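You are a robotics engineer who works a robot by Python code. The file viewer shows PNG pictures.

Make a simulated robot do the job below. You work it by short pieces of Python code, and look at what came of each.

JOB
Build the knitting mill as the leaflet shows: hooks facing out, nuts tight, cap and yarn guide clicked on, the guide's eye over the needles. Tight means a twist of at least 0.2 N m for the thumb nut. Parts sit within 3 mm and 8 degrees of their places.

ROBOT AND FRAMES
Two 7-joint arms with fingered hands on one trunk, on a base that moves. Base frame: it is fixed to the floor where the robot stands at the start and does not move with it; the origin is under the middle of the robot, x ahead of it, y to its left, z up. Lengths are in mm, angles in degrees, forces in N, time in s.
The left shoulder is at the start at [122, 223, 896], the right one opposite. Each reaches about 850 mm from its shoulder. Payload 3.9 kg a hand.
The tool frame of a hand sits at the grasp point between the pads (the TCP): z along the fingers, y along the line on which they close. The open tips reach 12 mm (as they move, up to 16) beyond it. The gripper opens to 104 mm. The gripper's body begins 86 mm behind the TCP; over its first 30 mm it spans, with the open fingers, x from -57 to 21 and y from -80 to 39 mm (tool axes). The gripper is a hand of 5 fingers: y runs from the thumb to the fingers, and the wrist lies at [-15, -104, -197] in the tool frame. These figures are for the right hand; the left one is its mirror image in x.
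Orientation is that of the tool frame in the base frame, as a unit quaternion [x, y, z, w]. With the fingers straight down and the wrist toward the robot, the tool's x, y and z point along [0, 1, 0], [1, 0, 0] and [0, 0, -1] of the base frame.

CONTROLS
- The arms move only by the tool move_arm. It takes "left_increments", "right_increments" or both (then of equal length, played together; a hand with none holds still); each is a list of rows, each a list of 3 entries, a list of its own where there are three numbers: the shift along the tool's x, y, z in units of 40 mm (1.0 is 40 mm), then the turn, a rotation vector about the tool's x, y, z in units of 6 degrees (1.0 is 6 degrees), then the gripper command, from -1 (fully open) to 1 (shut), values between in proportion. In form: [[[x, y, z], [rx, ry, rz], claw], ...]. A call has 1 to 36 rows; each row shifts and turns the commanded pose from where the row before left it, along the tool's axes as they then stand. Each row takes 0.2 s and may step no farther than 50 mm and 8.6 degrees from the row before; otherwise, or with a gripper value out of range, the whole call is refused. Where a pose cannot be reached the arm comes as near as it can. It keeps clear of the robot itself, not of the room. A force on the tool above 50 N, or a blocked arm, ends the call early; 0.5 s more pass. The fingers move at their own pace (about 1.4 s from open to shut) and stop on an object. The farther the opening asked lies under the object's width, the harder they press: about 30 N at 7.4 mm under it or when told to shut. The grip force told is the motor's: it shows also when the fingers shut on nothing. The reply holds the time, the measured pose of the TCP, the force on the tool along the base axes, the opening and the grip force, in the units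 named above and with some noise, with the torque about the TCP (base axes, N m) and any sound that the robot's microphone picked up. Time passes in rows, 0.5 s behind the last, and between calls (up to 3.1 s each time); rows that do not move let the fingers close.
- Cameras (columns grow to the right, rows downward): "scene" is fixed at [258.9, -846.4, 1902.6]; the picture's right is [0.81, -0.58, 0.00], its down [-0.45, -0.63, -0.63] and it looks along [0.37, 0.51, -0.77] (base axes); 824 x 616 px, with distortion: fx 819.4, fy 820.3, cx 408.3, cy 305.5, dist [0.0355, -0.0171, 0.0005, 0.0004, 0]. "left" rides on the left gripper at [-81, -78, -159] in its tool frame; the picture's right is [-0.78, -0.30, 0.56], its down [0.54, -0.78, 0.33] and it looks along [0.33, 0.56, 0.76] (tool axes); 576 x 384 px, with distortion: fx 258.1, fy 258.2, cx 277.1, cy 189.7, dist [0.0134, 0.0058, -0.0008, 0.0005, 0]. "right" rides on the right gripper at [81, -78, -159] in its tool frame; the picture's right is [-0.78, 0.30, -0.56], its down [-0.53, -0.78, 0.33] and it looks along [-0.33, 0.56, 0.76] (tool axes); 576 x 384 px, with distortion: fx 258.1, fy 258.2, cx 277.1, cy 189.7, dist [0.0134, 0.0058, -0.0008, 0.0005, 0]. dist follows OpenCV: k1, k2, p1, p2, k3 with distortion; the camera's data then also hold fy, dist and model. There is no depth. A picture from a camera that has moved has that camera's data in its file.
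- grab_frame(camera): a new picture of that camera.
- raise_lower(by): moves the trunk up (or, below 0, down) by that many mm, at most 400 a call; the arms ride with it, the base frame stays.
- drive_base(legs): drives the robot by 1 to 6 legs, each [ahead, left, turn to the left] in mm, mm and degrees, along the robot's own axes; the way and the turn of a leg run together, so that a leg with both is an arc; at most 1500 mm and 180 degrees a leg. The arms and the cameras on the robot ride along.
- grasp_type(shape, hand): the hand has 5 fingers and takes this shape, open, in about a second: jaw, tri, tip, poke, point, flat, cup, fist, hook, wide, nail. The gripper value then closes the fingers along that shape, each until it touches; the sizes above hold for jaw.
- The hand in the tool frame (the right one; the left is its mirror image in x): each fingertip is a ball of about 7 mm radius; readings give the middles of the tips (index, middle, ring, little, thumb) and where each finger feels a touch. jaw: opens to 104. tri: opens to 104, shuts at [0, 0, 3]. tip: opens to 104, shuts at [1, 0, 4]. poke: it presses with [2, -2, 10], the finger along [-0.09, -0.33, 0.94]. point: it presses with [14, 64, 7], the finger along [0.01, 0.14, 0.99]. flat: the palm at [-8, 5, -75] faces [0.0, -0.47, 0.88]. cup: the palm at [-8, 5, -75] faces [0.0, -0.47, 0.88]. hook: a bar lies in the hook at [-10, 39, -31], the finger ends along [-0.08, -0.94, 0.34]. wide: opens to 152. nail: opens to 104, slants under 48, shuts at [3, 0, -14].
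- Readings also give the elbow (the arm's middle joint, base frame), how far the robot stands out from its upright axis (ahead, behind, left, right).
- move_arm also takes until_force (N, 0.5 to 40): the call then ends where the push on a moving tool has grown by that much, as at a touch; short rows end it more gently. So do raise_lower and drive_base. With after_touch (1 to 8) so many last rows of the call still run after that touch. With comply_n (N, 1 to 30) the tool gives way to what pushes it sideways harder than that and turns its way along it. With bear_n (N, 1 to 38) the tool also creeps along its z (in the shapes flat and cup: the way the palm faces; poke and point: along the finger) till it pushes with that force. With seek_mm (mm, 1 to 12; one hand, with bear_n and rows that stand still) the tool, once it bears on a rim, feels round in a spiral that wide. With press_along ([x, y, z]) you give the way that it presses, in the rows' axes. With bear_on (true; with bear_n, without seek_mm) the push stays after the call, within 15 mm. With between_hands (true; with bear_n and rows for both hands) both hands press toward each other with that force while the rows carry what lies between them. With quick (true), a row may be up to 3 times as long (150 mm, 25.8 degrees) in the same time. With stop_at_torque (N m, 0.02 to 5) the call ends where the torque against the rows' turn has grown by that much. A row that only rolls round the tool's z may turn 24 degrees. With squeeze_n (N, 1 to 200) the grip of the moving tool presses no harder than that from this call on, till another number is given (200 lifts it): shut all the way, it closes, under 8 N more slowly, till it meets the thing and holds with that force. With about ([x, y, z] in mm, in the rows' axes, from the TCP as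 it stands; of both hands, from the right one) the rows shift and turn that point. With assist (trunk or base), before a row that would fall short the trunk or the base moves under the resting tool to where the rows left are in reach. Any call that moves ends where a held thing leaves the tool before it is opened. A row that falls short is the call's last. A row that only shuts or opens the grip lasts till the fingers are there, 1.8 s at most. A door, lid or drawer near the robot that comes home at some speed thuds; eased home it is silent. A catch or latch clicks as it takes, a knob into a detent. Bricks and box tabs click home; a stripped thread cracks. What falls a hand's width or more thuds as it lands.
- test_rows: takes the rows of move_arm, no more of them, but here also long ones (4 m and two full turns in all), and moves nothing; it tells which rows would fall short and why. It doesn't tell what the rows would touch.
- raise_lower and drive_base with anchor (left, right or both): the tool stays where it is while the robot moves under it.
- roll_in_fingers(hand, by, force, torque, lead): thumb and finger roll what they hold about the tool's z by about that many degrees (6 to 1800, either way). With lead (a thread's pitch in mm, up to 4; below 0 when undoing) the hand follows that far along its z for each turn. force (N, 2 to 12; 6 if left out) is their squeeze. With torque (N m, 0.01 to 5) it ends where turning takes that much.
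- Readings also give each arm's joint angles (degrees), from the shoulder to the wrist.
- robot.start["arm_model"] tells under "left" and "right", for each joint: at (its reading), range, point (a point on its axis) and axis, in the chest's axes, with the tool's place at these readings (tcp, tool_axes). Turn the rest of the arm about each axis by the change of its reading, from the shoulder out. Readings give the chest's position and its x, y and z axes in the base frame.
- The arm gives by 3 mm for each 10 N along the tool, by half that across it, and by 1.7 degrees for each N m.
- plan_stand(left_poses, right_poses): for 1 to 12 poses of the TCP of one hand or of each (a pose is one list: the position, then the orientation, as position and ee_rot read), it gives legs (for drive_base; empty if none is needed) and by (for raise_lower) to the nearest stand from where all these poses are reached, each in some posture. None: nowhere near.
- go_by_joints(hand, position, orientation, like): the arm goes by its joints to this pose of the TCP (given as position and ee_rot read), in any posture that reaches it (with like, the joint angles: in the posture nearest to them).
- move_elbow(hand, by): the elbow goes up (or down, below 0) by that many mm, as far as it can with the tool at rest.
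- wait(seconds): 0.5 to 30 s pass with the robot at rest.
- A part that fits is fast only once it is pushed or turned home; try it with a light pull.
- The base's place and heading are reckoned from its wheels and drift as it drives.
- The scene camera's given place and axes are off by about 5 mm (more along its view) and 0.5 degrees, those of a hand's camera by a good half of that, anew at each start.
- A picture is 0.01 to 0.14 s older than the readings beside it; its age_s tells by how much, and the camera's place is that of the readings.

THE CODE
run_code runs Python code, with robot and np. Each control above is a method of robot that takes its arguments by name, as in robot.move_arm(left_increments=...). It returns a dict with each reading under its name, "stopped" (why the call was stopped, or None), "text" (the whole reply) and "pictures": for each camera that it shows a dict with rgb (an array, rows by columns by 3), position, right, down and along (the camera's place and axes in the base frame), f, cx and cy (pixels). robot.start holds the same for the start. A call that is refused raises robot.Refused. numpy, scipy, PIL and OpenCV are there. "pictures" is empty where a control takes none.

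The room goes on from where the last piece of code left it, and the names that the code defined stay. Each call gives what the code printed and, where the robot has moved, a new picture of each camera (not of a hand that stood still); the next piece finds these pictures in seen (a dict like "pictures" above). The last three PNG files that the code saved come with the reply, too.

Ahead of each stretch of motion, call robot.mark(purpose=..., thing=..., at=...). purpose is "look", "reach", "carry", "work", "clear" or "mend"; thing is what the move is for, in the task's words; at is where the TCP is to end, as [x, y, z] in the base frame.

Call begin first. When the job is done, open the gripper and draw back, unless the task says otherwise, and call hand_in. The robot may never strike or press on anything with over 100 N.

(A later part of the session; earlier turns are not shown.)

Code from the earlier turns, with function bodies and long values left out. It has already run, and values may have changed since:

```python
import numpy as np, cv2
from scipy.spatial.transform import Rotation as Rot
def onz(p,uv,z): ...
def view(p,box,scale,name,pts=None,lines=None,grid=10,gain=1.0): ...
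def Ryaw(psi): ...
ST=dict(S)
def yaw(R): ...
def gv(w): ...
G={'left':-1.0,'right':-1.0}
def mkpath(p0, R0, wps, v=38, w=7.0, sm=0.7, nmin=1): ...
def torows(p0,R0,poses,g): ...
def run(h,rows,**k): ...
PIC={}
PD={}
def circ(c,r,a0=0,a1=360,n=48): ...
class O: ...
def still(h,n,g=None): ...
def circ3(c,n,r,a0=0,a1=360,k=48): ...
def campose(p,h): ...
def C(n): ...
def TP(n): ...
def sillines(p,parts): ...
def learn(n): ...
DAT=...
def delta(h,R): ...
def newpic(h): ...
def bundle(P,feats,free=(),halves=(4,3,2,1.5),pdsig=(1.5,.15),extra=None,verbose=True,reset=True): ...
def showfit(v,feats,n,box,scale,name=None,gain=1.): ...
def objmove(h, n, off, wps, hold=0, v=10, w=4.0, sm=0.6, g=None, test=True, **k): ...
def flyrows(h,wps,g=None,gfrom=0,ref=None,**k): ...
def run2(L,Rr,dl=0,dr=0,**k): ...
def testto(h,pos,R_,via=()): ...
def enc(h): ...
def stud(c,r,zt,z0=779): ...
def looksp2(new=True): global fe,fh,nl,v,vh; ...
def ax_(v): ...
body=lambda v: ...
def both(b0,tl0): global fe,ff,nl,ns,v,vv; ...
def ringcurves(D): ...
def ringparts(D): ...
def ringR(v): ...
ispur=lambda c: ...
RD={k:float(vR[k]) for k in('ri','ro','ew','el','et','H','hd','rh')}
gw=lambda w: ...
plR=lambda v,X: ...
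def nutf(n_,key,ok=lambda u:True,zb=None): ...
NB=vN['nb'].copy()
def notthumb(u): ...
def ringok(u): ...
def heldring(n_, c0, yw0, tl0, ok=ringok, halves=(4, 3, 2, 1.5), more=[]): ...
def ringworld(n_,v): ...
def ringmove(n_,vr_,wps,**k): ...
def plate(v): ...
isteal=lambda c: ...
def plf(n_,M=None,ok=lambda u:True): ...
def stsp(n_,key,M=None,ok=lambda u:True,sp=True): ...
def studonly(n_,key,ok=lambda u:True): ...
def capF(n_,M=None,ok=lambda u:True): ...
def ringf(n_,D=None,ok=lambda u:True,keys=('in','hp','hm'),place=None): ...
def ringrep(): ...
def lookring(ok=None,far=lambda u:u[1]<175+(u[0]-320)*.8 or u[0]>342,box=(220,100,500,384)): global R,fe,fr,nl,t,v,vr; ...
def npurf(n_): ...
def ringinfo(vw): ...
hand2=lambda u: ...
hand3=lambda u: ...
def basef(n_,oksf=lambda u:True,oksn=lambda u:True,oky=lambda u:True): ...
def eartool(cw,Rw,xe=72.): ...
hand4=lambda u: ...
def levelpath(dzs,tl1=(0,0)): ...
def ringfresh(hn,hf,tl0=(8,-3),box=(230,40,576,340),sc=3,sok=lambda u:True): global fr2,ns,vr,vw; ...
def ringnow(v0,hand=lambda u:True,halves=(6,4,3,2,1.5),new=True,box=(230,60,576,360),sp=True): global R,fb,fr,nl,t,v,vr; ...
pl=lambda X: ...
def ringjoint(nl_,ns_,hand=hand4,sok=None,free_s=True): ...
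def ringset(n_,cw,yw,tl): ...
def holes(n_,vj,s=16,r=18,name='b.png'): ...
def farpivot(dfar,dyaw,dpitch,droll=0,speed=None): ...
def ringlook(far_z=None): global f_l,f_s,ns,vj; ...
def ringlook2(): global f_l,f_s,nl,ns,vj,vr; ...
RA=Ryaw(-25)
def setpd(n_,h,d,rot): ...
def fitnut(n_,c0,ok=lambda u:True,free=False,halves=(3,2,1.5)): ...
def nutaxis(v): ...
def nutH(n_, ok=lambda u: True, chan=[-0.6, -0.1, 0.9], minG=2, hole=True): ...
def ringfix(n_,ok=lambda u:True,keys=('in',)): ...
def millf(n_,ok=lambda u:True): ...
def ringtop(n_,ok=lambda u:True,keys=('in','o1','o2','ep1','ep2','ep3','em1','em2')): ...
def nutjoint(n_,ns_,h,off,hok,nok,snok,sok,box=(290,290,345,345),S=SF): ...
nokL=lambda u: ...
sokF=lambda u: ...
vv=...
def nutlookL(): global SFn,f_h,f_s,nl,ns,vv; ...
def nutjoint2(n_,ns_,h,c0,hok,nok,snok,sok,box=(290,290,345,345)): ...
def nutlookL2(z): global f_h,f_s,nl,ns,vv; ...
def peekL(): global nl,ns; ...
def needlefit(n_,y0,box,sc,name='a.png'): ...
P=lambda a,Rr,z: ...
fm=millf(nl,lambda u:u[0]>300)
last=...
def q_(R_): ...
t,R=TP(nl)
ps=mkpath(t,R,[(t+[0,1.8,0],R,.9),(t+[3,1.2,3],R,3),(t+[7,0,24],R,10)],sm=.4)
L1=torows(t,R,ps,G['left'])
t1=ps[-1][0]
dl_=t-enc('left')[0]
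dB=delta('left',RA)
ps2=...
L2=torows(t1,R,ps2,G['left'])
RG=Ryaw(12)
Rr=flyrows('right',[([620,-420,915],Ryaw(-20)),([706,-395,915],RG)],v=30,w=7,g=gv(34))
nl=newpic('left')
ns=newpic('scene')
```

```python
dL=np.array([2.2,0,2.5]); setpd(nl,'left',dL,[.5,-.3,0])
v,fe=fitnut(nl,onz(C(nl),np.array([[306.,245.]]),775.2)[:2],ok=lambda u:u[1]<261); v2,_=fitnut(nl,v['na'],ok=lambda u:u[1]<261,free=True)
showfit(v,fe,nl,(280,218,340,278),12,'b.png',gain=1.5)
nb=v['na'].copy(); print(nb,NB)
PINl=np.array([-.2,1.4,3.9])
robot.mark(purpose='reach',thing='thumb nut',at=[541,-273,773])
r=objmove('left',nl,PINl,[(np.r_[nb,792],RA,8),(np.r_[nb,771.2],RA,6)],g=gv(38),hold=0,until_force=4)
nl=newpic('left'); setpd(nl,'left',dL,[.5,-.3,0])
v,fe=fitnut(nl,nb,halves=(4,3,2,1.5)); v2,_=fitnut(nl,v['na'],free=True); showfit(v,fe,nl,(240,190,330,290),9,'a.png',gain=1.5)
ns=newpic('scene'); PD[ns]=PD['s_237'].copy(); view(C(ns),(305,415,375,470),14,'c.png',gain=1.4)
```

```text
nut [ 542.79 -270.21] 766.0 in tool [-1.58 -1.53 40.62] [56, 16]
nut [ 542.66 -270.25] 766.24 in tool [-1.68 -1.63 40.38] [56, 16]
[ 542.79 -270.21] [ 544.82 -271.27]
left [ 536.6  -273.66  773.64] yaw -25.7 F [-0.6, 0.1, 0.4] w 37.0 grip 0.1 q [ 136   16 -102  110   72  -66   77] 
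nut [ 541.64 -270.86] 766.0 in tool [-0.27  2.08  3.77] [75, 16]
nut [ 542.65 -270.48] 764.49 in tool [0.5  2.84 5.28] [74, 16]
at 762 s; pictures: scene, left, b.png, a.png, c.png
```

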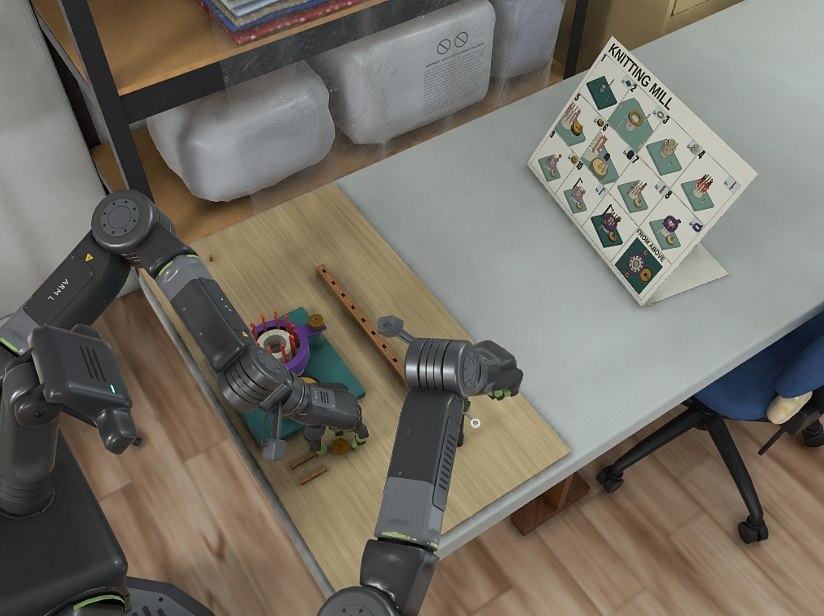

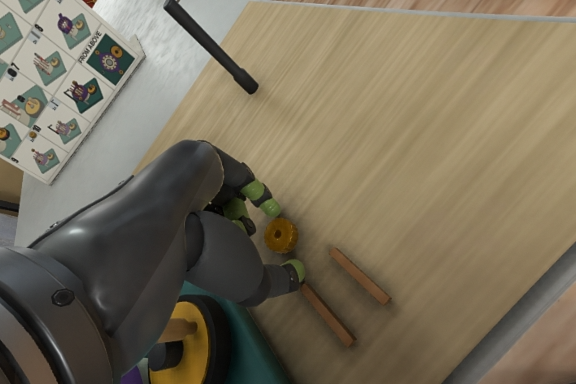

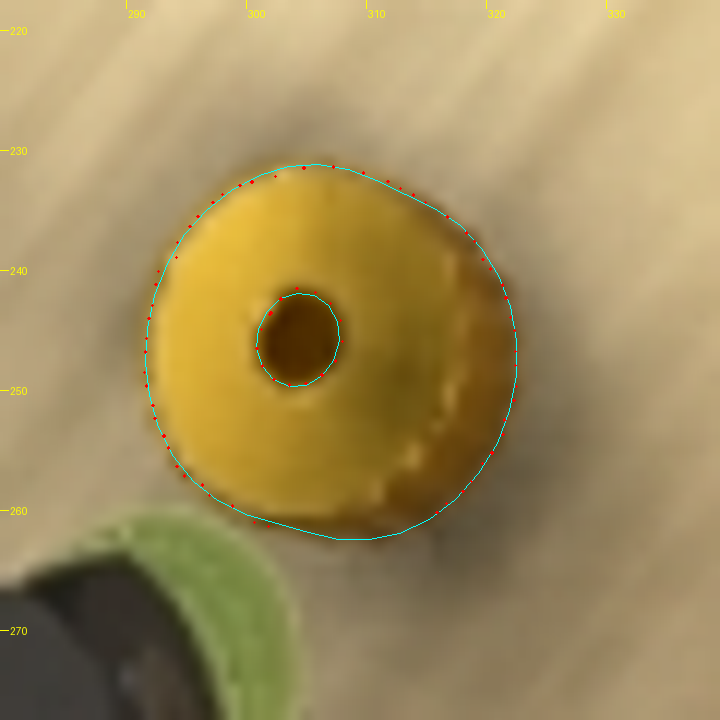

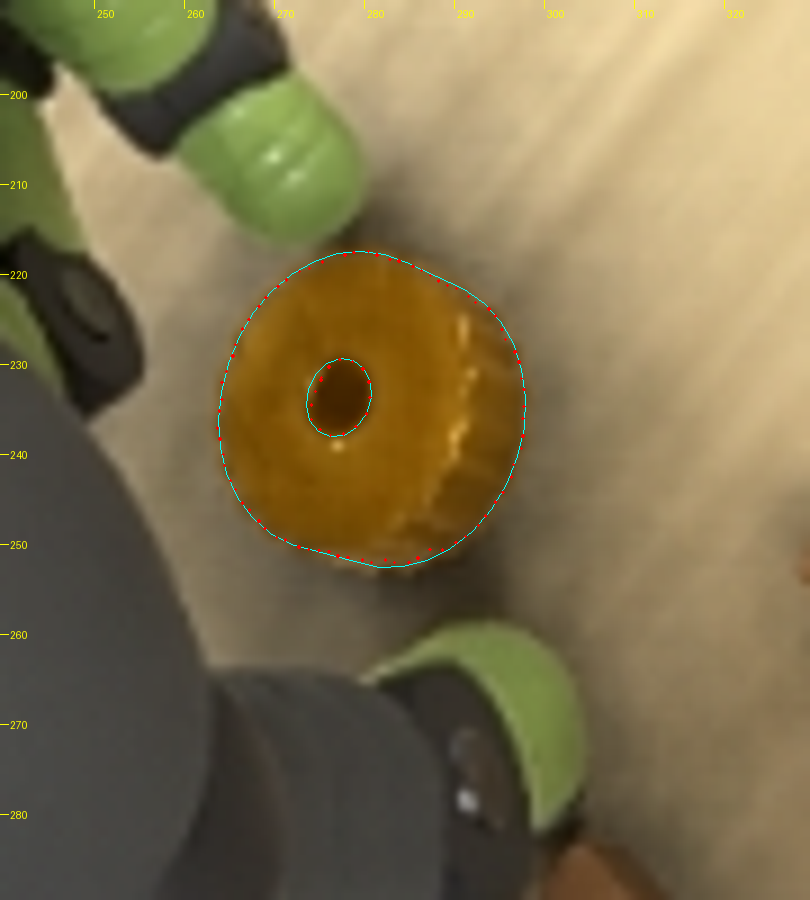

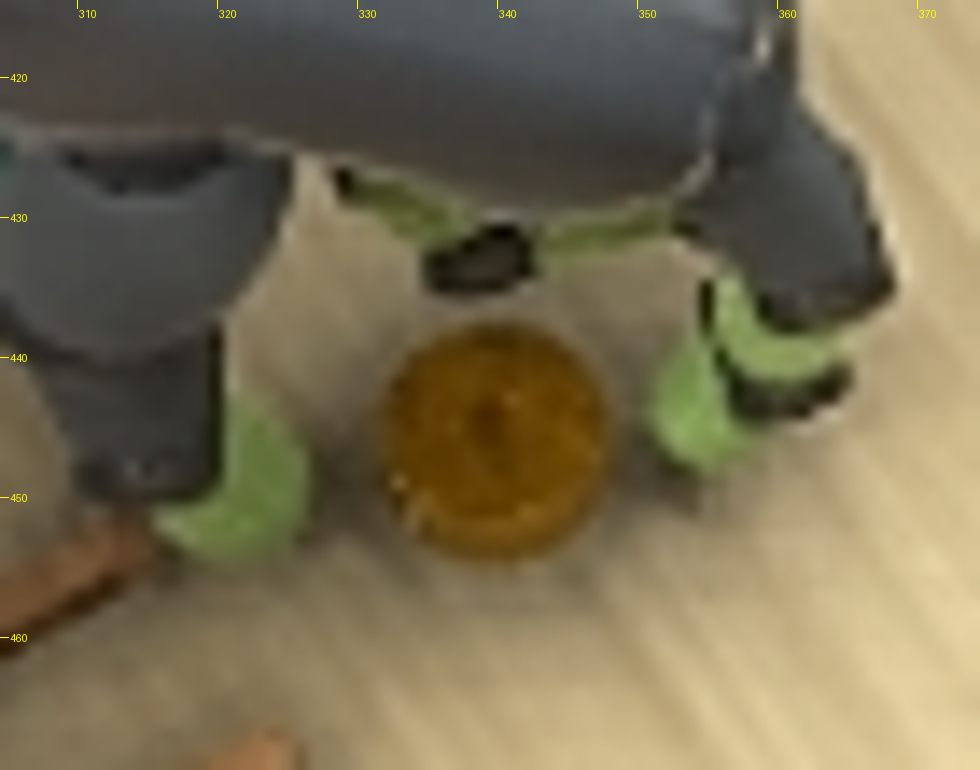

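```python
r=run('left',still('left',2,1.0),squeeze_n=5)
nl=newpic('left'); setpd(nl,'left',dL,[.5,-.3,0])
v,fe=fitnut(nl,v['na']); showfit(v,fe,nl,(240,190,330,290),9,'a.png',gain=1.5); v2,_=fitnut(nl,v['na'],free=True); print(ST['left_fingertips'])
```

```text
left [ 536.81 -273.84  773.68] yaw -25.6 F [-0.3, 0.7, 0.1] w 21.8 grip 2.9 q [ 136   16 -102  110   72  -66   77] 
  >> left_mean force: [0.01, 0.02, 0.06] | left_touch: [[1.0, 12.1, 4.4], -, -, -, [0.5, -13.9, 3.1]] | right_mean force: [-0.07, -0.11, -0.08]
nut [ 540.47 -269.07] 766.0 in tool [0.97 0.05 3.79] [59, 16]
nut [ 540.81 -268.94] 765.49 in tool [1.23 0.3  4.3 ] [59, 16]
[[-0.8, 17.0, 3.8], [7.9, -3.2, -53.1], [25.0, -6.4, -60.4], [35.2, -8.0, -67.4], [0.2, -20.3, 3.3]]
at 764 s; pictures: scene, left, a.png
```

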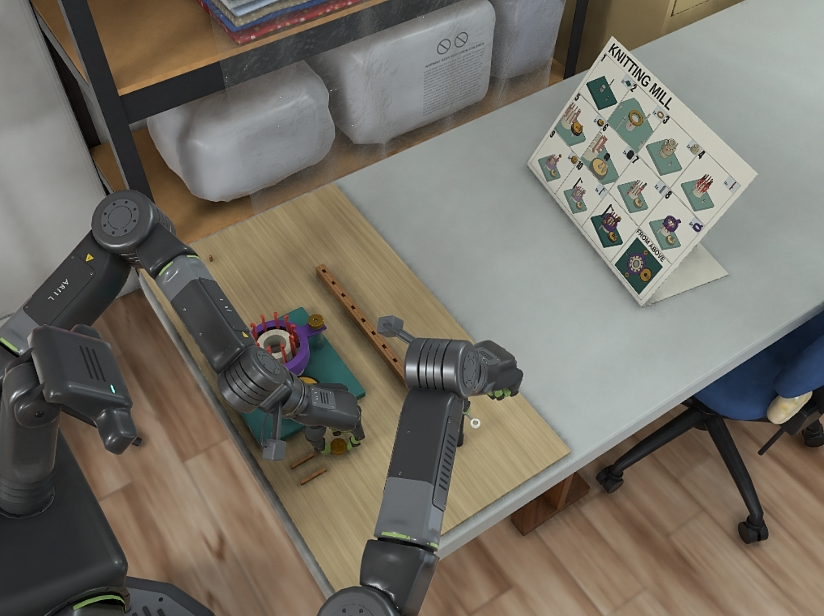

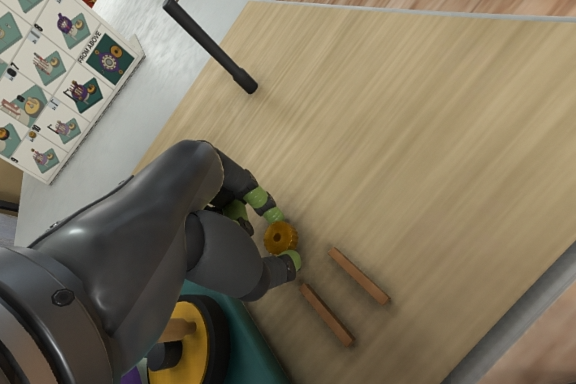

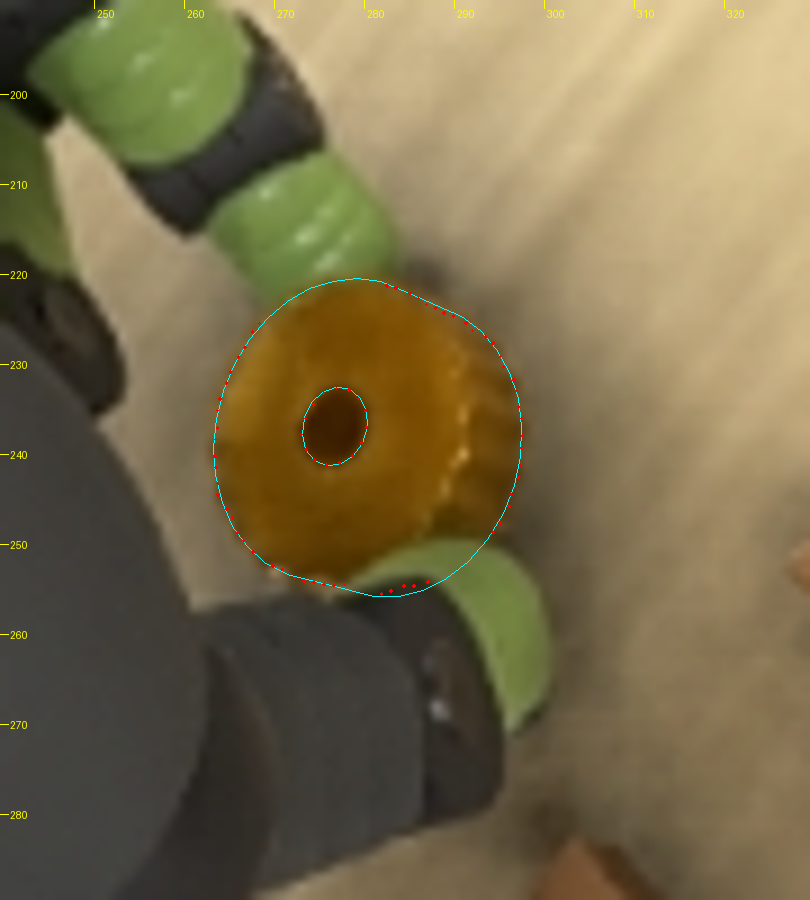

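```python
t,R=TP(nl); offB=R.T@(np.r_[v['na'],771.]-t); axB=R.T@[0,0,1.]; p0=np.r_[v['na'],771.]
robot.mark(purpose='carry',thing='thumb nut',at=[463,-84,866])
ps=mkpath(t,R,[(t+[0,0,18],R)],v=7); r=run('left',still('left',1)+torows(t,R,ps,1.0))
nl=newpic('left'); setpd(nl,'left',dL,[.5,-.3,0]); t,R=TP(nl)
fn=nutH(nl,ok=lambda u:not(u[1]>249 and u[0]<296)); vn=bundle(dict(nc=(t+R@offB,.6),nt=(np.degrees((R@axB)[:2]),3)),fn,halves=(2.5,2,1.5)); print('in tool',R.T@(vn['nc']-t),offB)
showfit(vn,fn,nl,(240,190,330,290),9,'a.png',gain=1.5); print(ST['left_fingertips'])
```

```text
left [ 537.06 -273.82  790.99] yaw -25.6 F [0.3, 0.0, -0.1] w 21.7 grip 3.0 q [ 138   16 -100  109   75  -67   75] 
  >> left_touch: [[0.4, 11.9, 3.6], -, -, -, [1.4, -14.3, 2.6]]
   nc [ 541.26 -267.91  788.87] +- [0.3  0.11 0.42]
   nt [-1.19 -0.15] +- [1.03 1.03]
   feats [('l_254', 'nut', 43, 0.13), ('l_254', 'nuth', 16, 0.17)]
in tool [0.77 0.01 3.47] [0.97 0.05 3.79]
[[-0.2, 17.1, 3.8], [7.4, -3.4, -54.1], [25.4, -6.0, -61.0], [35.6, -7.1, -66.7], [0.2, -20.3, 3.3]]
at 765 s; pictures: scene, left, a.png
```

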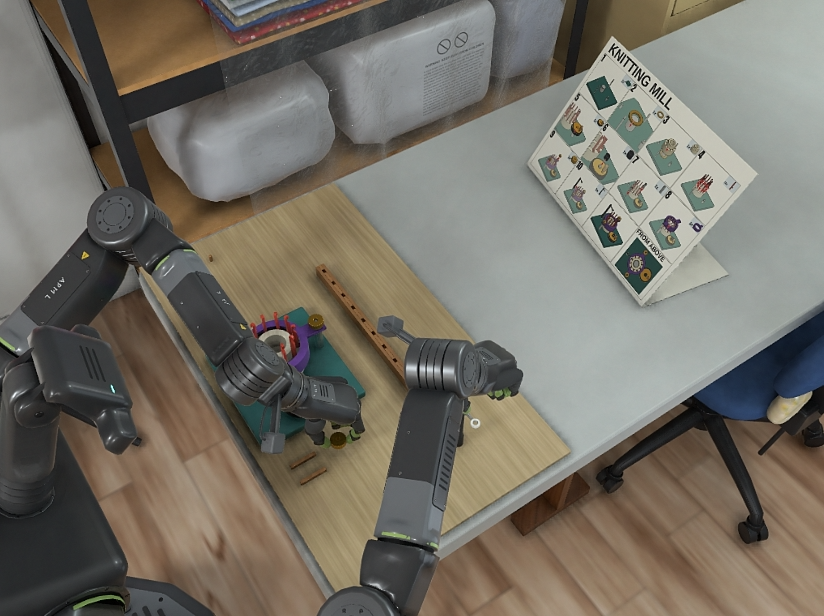

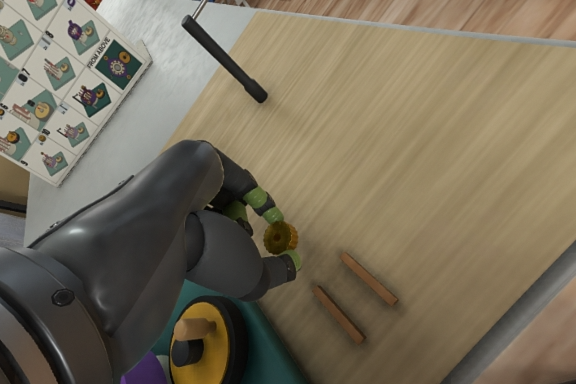

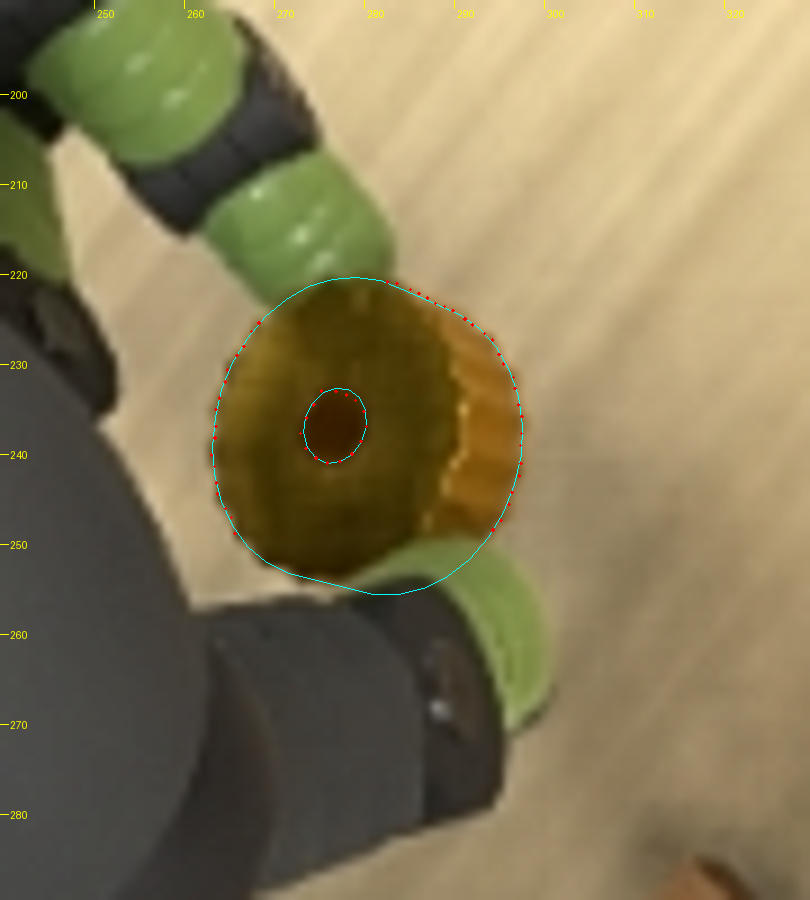

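```python
offB=np.array([.9,.05,3.7]); RN_=Ryaw(90)
r=objmove('left',nl,offB,[([528,-265,840],Ryaw(-15)),([490,-215,880],Ryaw(30)),([468,-110,884],Ryaw(80)),([466,-81.5,878],RN_,14),([466,-81.5,867],RN_,8)],v=26,w=7)
nl=newpic('left'); ns=newpic('scene'); PD[ns]=PD['s_237'].copy()
```

```text
left [466.16 -85.47 867.9 ] yaw 89.0 F [-0.2, -0.3, -1.9] w 21.7 grip 3.2 q [ 162   17 -114  107  123 -109  163] 
  >> left_touch: [[1.8, 12.4, 4.1], -, -, -, [0.7, -14.1, 2.8]]
at 770 s; pictures: scene, left
```

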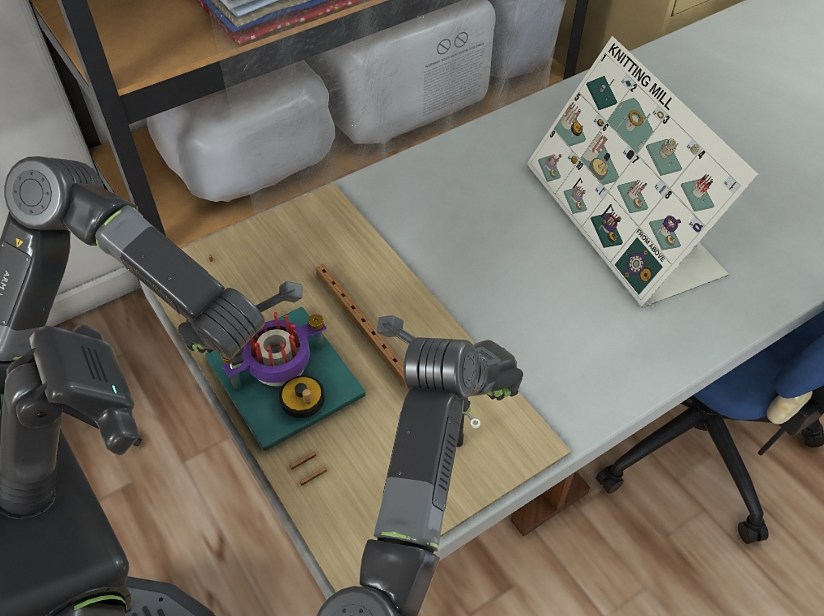

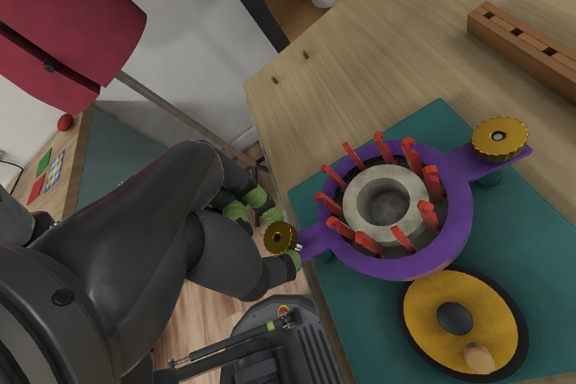

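```python
MP=dict(cy=([543.45,-87.85],.15),rc=([543.65,-88.4],.15),ry=(177.85,.15))
hokN=lambda u:u[0]>305 and not(u[0]>465 and u[1]<168)
def nutlookN(first=False,zfree=False):
    global nl,vv,fm,fn,SNn,t,R
    if first: setpd(nl,'left',np.array([4,-4,3.]),[.5,-.4,0])
    else: n0=nl; nl=newpic('left'); PD[nl]=PD[n0].copy()
    fm=millf(nl,hokN)
    v=bundle(MP,fm,free=[nl],halves=(10,8,6,4,3,2,1.5) if first else (6,4,3,2,1.5),pdsig=(6,.6),reset=False); t,R=TP(nl); print(t,t-enc('left')[0],R[:,2])
    SNn=v['rc']+Rot.from_euler('z',v['ry'],degrees=True).as_matrix()[:2,:2]@[RD['hd'],0]+[-.2,0]
    fn=nutH(nl,ok=lambda u:not(u[1]>248 and u[0]>276) and not(u[0]>293 and u[1]>238))
    vn=bundle(dict(nc=(t+R@offB,.4),nt=(np.degrees((R@axB)[:2]),3)),fn,halves=(2.5,2,1.5)); print('in tool',R.T@(vn['nc']-t),offB)
    vv={**v,**vn}; print('nut-stud',vn['nc'][:2]-SNn,'z',vn['nc'][2])
    showfit(vv,fm+fn,nl,(240,90,576,384),3,'b.png',gain=1.3)
    p=C(nl); view(p,(250,205,335,280),12,'a.png',gain=1.5,lines=sillines(p,fn[0]['f'](vv))+sillines(p,stud(SNn,3,846.3,834.2))+[circ(np.r_[SNn+[.2,0],834.2],3.55)])
nutlookN(True)
```

```text
cy [543.86 -87.94] +- [0.14 0.12]
   rc [543.8  -88.51] +- [0.1 0.1]
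   ry 177.93 +- 0.08
   pd l_255 [-0.67 -4.98 -1.74  1.23 -1.05  0.52]
   feats [('l_255', 'plate', 49, 0.34), ('l_255', 'cI', 48, 0.21), ('l_255', 'sil', 165, 0.14), ('l_255', 'in', 61, 0.22)]
[469.93 -84.74 868.51] [ 5.02 -3.09  1.65] [ 0.03 -0.03 -1.  ]
   nc [468.91 -84.95 864.8 ] +- [0.16 0.16 0.31]
   nt [-2.46  0.6 ] +- [0.92 1.06]
   feats [('l_255', 'nut', 40, 0.19), ('l_255', 'nuth', 16, 0.13)]
in tool [ 1.12 -0.09  3.69] [0.9  0.05 3.7 ]
nut-stud [1.02 0.83] z 864.7964554954932
at 770 s; pictures: b.png, a.png
```

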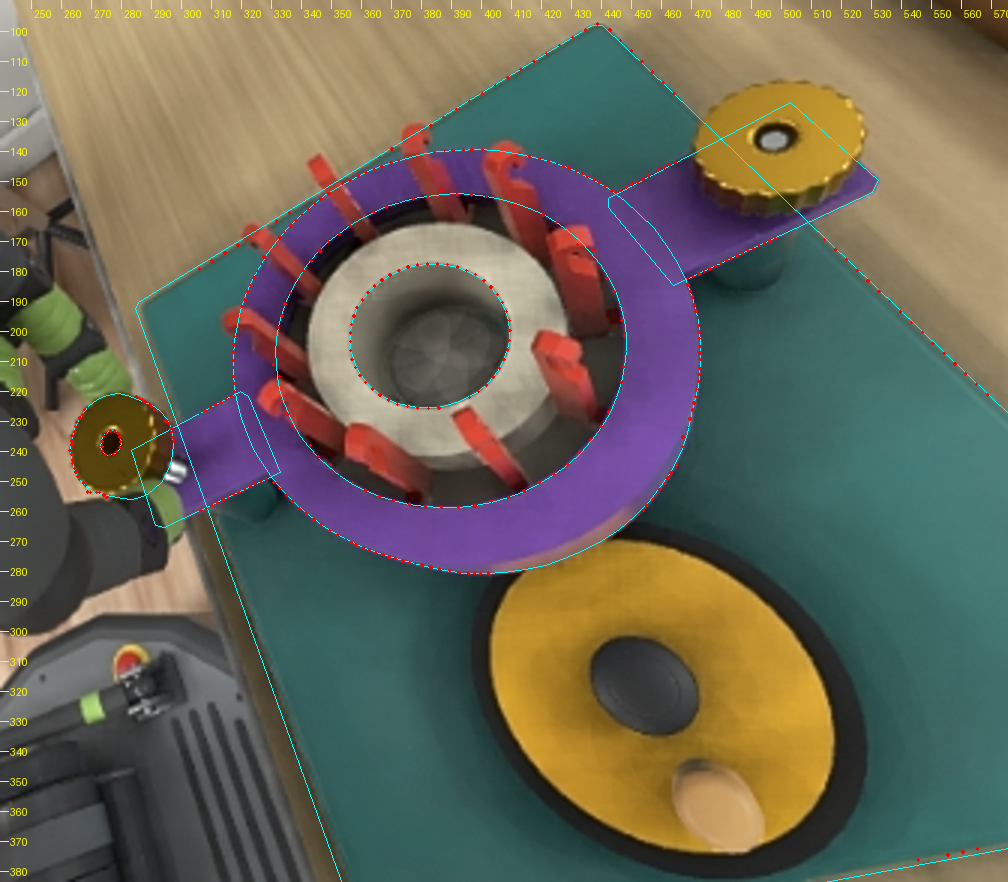

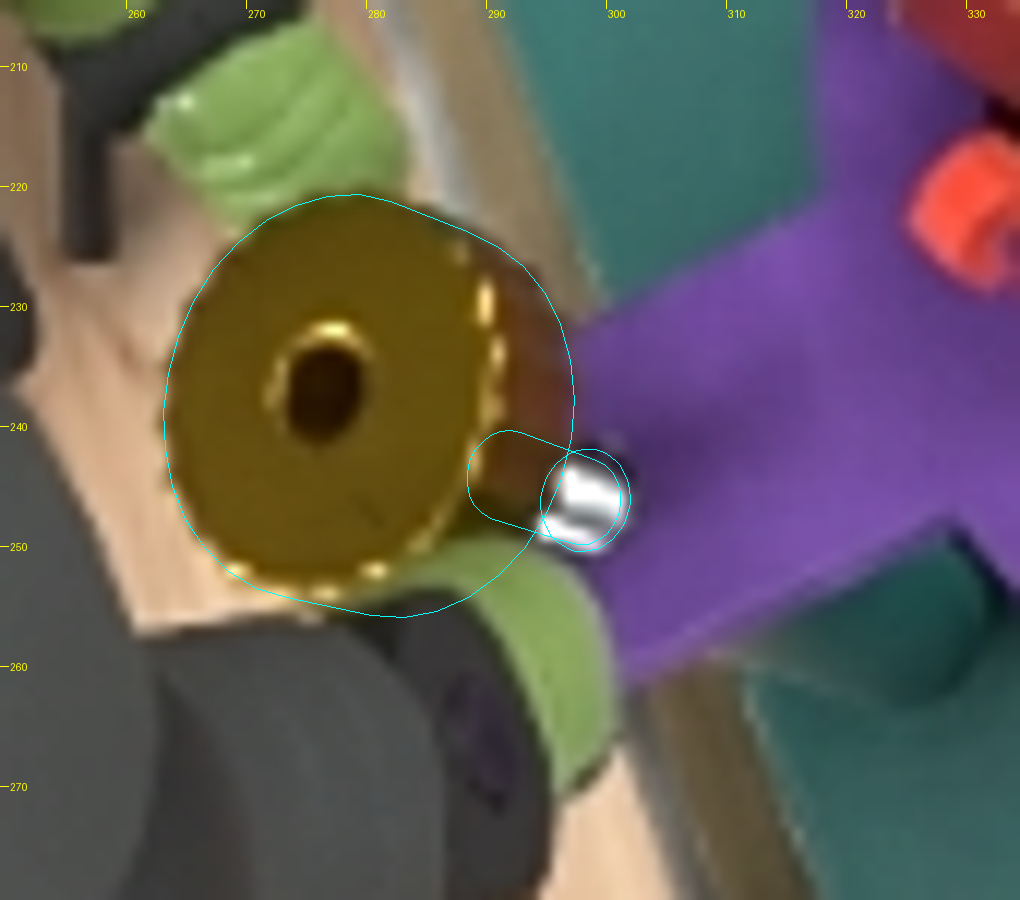

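```python
offB=np.array([1.0,0,3.7])
r=objmove('left',nl,offB,[(np.r_[SNn+[0,-.15],857.8],RN_)],v=2.5,w=1.5)
nutlookN()
```

```text
left [464.4  -86.44 860.97] yaw 88.9 F [-0.8, 0.0, -0.2] w 21.7 grip 3.5 q [ 161   16 -115  106  123 -110  162] 
  >> left_touch: [[2.2, 11.9, 3.7], -, -, -, [1.3, -13.9, 2.7]]
   cy [544.54 -87.89] +- [0.17 0.12]
   rc [544.4 -88.4] +- [0.14 0.1 ]
   ry 178.01 +- 0.1
   pd l_257 [ 0.3  -6.74 -2.06  1.38 -0.92  0.6 ]
   feats [('l_257', 'plate', 35, 0.4), ('l_257', 'cI', 46, 0.2), ('l_257', 'sil', 160, 0.12), ('l_257', 'in', 59, 0.29)]
[469.48 -85.18 861.81] [ 6.04 -3.18  1.92] [-0.  0. -1.]
   nc [468.38 -85.22 858.12] +- [0.17 0.17 0.3 ]
   nt [-0.88 -1.61] +- [0.92 1.05]
   feats [('l_257', 'nut', 40, 0.16), ('l_257', 'nuth', 16, 0.15)]
in tool [ 1.09 -0.04  3.69] [1.  0.  3.7]
nut-stud [-0.11  0.55] z 858.1231500600047
at 771 s; pictures: scene, left, b.png, a.png
```

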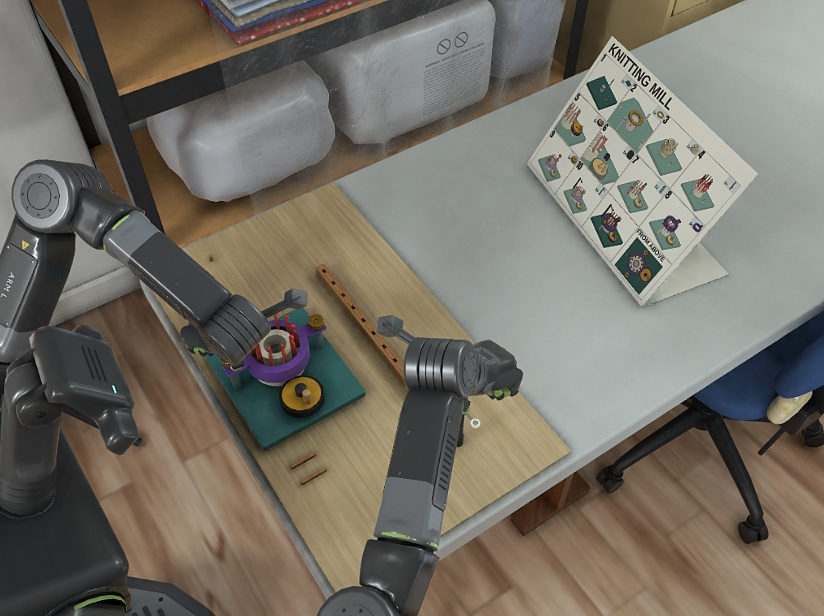

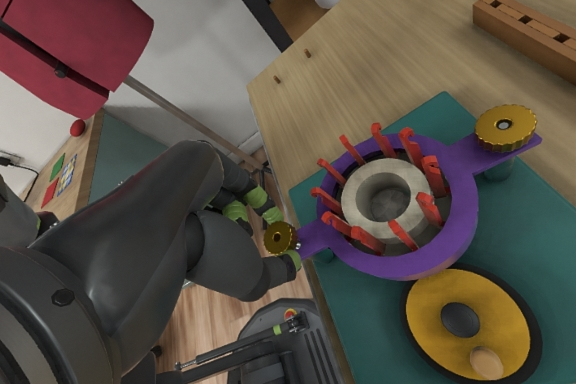

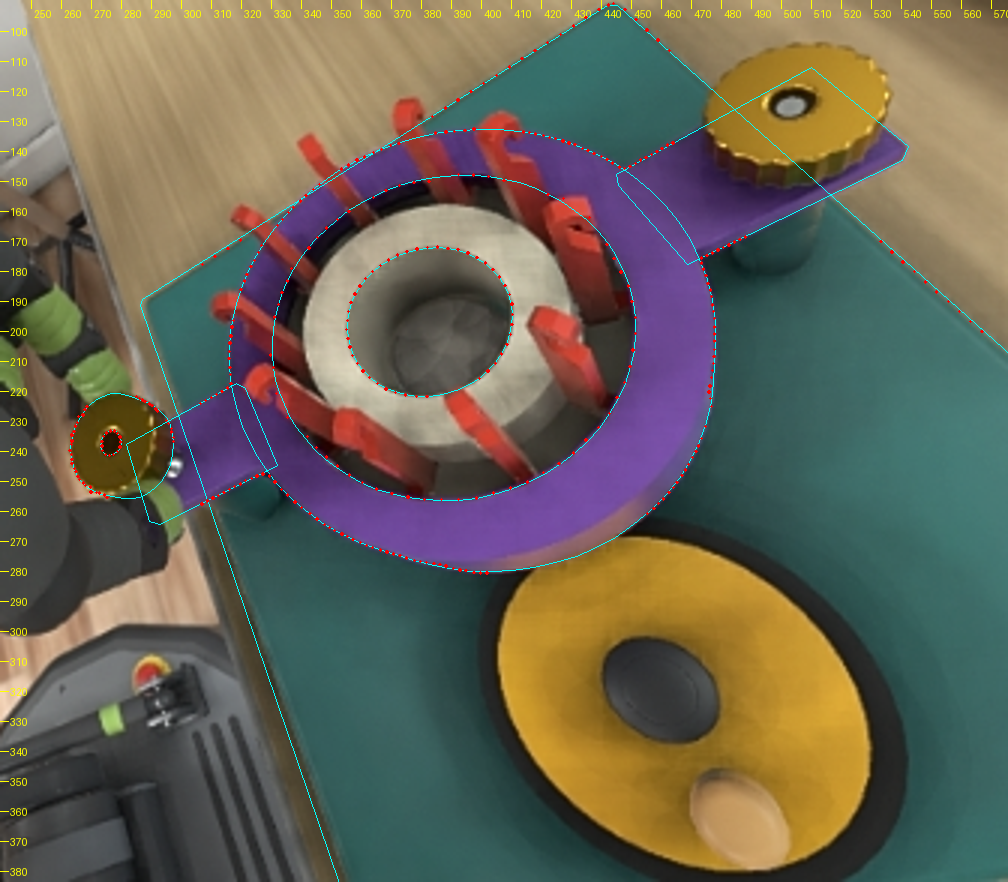

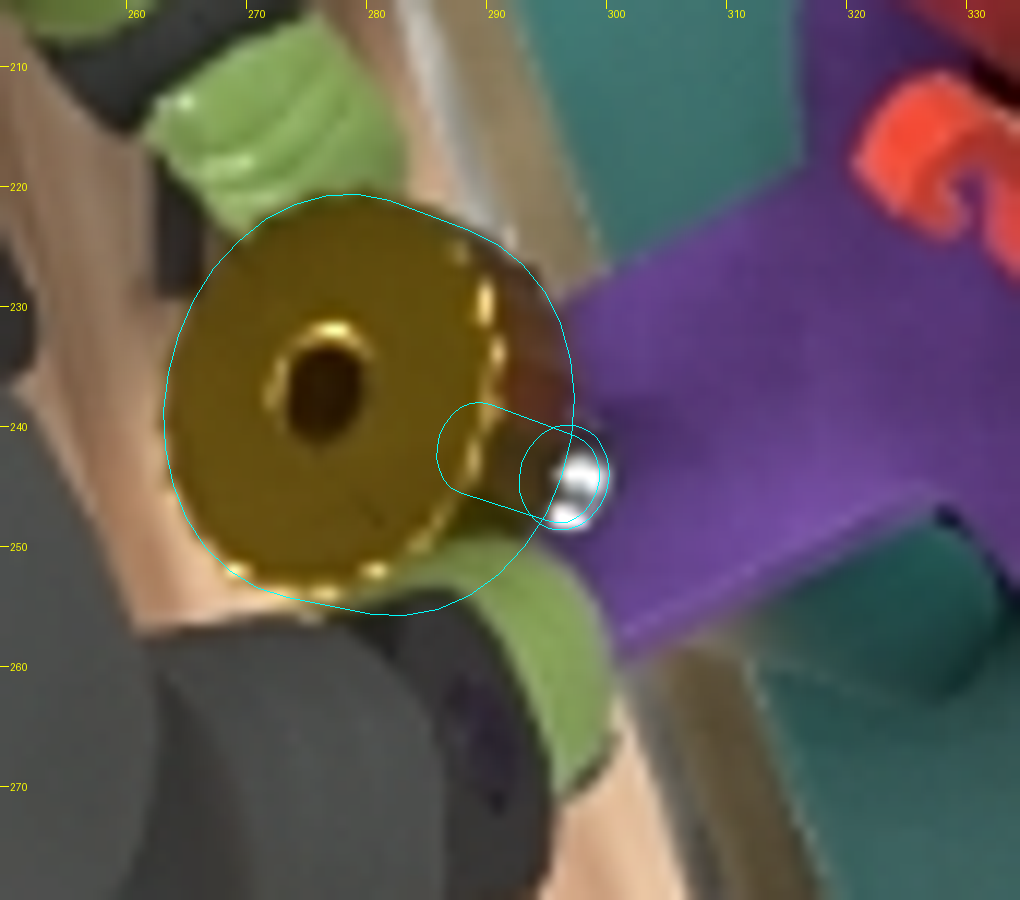

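```python
z0=vv['nc'][2]; tg=vv['nc'][:2]+[.1,-.65]
r=objmove('left',nl,offB,[(np.r_[tg,z0-1.5],R),(np.r_[tg,846.6],R)],v=1.0,until_force=2.5)
nutlookN()
```

```text
left [464.61 -86.13 852.91] yaw 89.0 F [0.7, 0.5, 1.2] w 21.7 grip 3.2 q [ 160   16 -115  107  122 -109  163] stopped in row 14 (left hand): the force on the tool changed by as much as was asked; the commanded pose now lies on the row's line, as far along as the tool got
  >> left_touch: [[0.5, 12.1, 4.9], -, -, -, [1.9, -12.9, 2.9]]
   cy [544.4  -87.91] +- [0.18 0.12]
   rc [544.33 -88.51] +- [0.15 0.11]
   ry 178.13 +- 0.11
   pd l_258 [ 1.79 -5.18 -2.79  1.23 -0.67  0.48]
   feats [('l_258', 'plate', 33, 0.45), ('l_258', 'cI', 46, 0.22), ('l_258', 'sil', 156, 0.1), ('l_258', 'in', 58, 0.31)]
[469.77 -86.21 853.48] [ 5.66 -3.32  1.63] [-0.01  0.   -1.  ]
   nc [468.   -86.99 850.09] +- [0.23 0.21 0.36]
   nt [ 5.08 -6.95] +- [1.52 2.11]
   feats [('l_258', 'nut', 30, 0.38), ('l_258', 'nuth', 7, 0.29)]
in tool [ 1.75 -0.78  3.41] [1.  0.  3.7]
nut-stud [-0.41 -0.95] z 850.086993931468
at 775 s; pictures: scene, left, b.png, a.png
```

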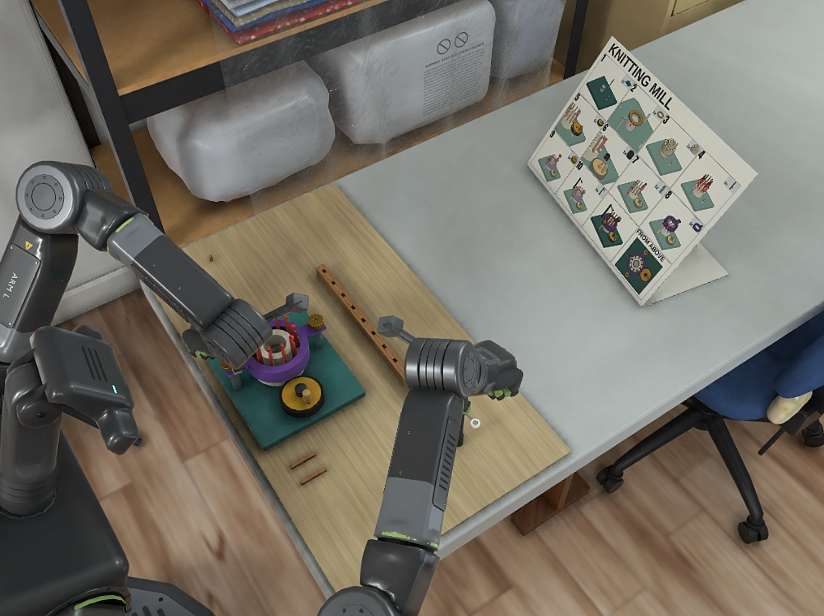

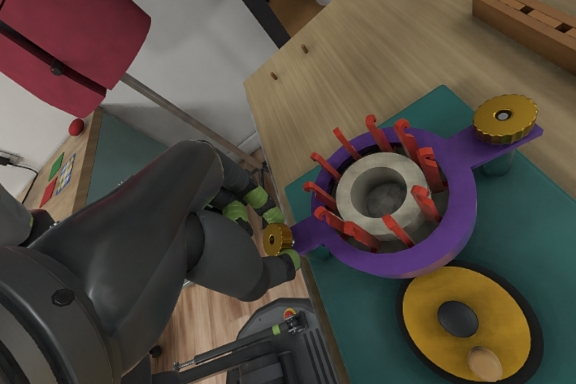

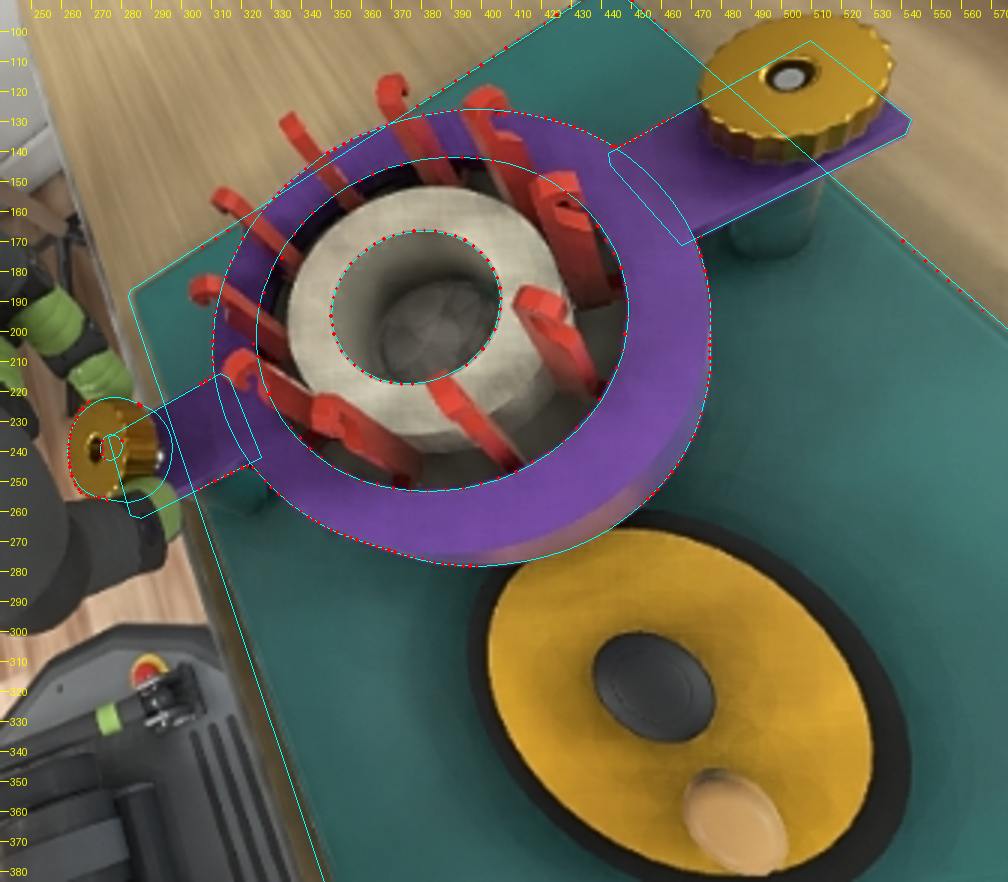

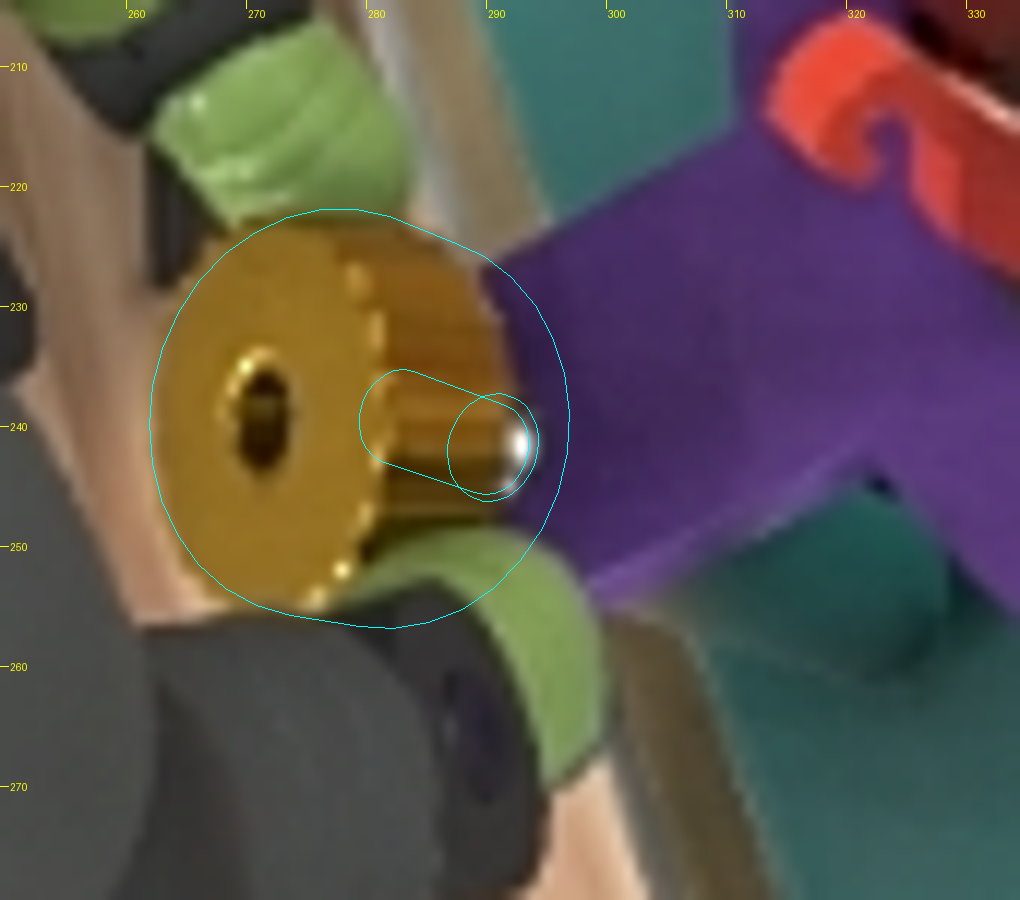

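```python
def nutfull(n_,ok):
    F=nutH(n_,ok,hole=False)
    F.append(dict(n=n_,kind='c',t='nuth',f=lambda v:circ3(v['nc']+4.2*nutaxis(v),nutaxis(v),3.3,k=16),minG=6,half=2,ok=ok))
    return F
nokB=lambda u:not(u[1]>247 and u[0]>277) and not(u[0]>290.5 and 238<u[1]<247)
t,R=TP(nl)
fn=nutfull(nl,nokB); best=[]
for tx in(-15,-22,-30):
    vn=bundle(dict(nc=(t+R@(offB+[2,0,0]),[2,.7,2]),nt=([tx,0],10)),fn,halves=(4,3,2,1.5)); print('in tool',R.T@(vn['nc']-t),'mouth',vn['nc']-9.2*nutaxis(vn)-np.r_[SNn,846.3])
p=C(nl); im=showfit(vn,fn,nl,(250,205,335,280),12,'a.png',gain=1.5)
view(p,(250,205,335,280),12,'b.png',gain=1.5,lines=[circ3(vn['nc']+4.2*nutaxis(vn),nutaxis(vn),12.2),circ3(vn['nc']-9.2*nutaxis(vn),nutaxis(vn),3.1)]+sillines(p,stud(SNn,3,846.3,834.2)))
ns=newpic('scene'); PD[ns]=PD['s_237'].copy(); view(C(ns),(200,330,270,400),12,'c.png',gain=1.5); print(ST['left_fingertips'])
```

```text
nc [464.93 -85.07 848.91] +- [0.48 0.43 0.84]
   nt [-19.83   0.6 ] +- [0.79 0.99]
   feats [('l_258', 'nut', 37, 0.14), ('l_258', 'nuth', 16, 0.35)]
in tool [4.8  1.16 4.61] mouth [-0.36  0.88 -6.04]
   nc [465.31 -85.45 849.66] +- [0.48 0.44 0.83]
   nt [-20.23   1.58] +- [0.74 0.93]
   feats [('l_258', 'nut', 35, 0.15), ('l_258', 'nuth', 16, 0.37)]
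in tool [4.43 0.78 3.85] mouth [ 0.08  0.35 -5.26]
   nc [465.14 -85.18 849.32] +- [0.48 0.44 0.84]
   nt [-19.97   1.96] +- [0.75 0.93]
   feats [('l_258', 'nut', 36, 0.16), ('l_258', 'nuth', 16, 0.38)]
in tool [4.6  1.05 4.2 ] mouth [-0.14  0.57 -5.62]
[[-0.8, 17.2, 3.7], [7.4, -3.4, -54.1], [25.4, -6.0, -61.0], [35.6, -7.1, -66.7], [-0.4, -19.7, 2.7]]
at 775 s; pictures: a.png, b.png, c.png
```

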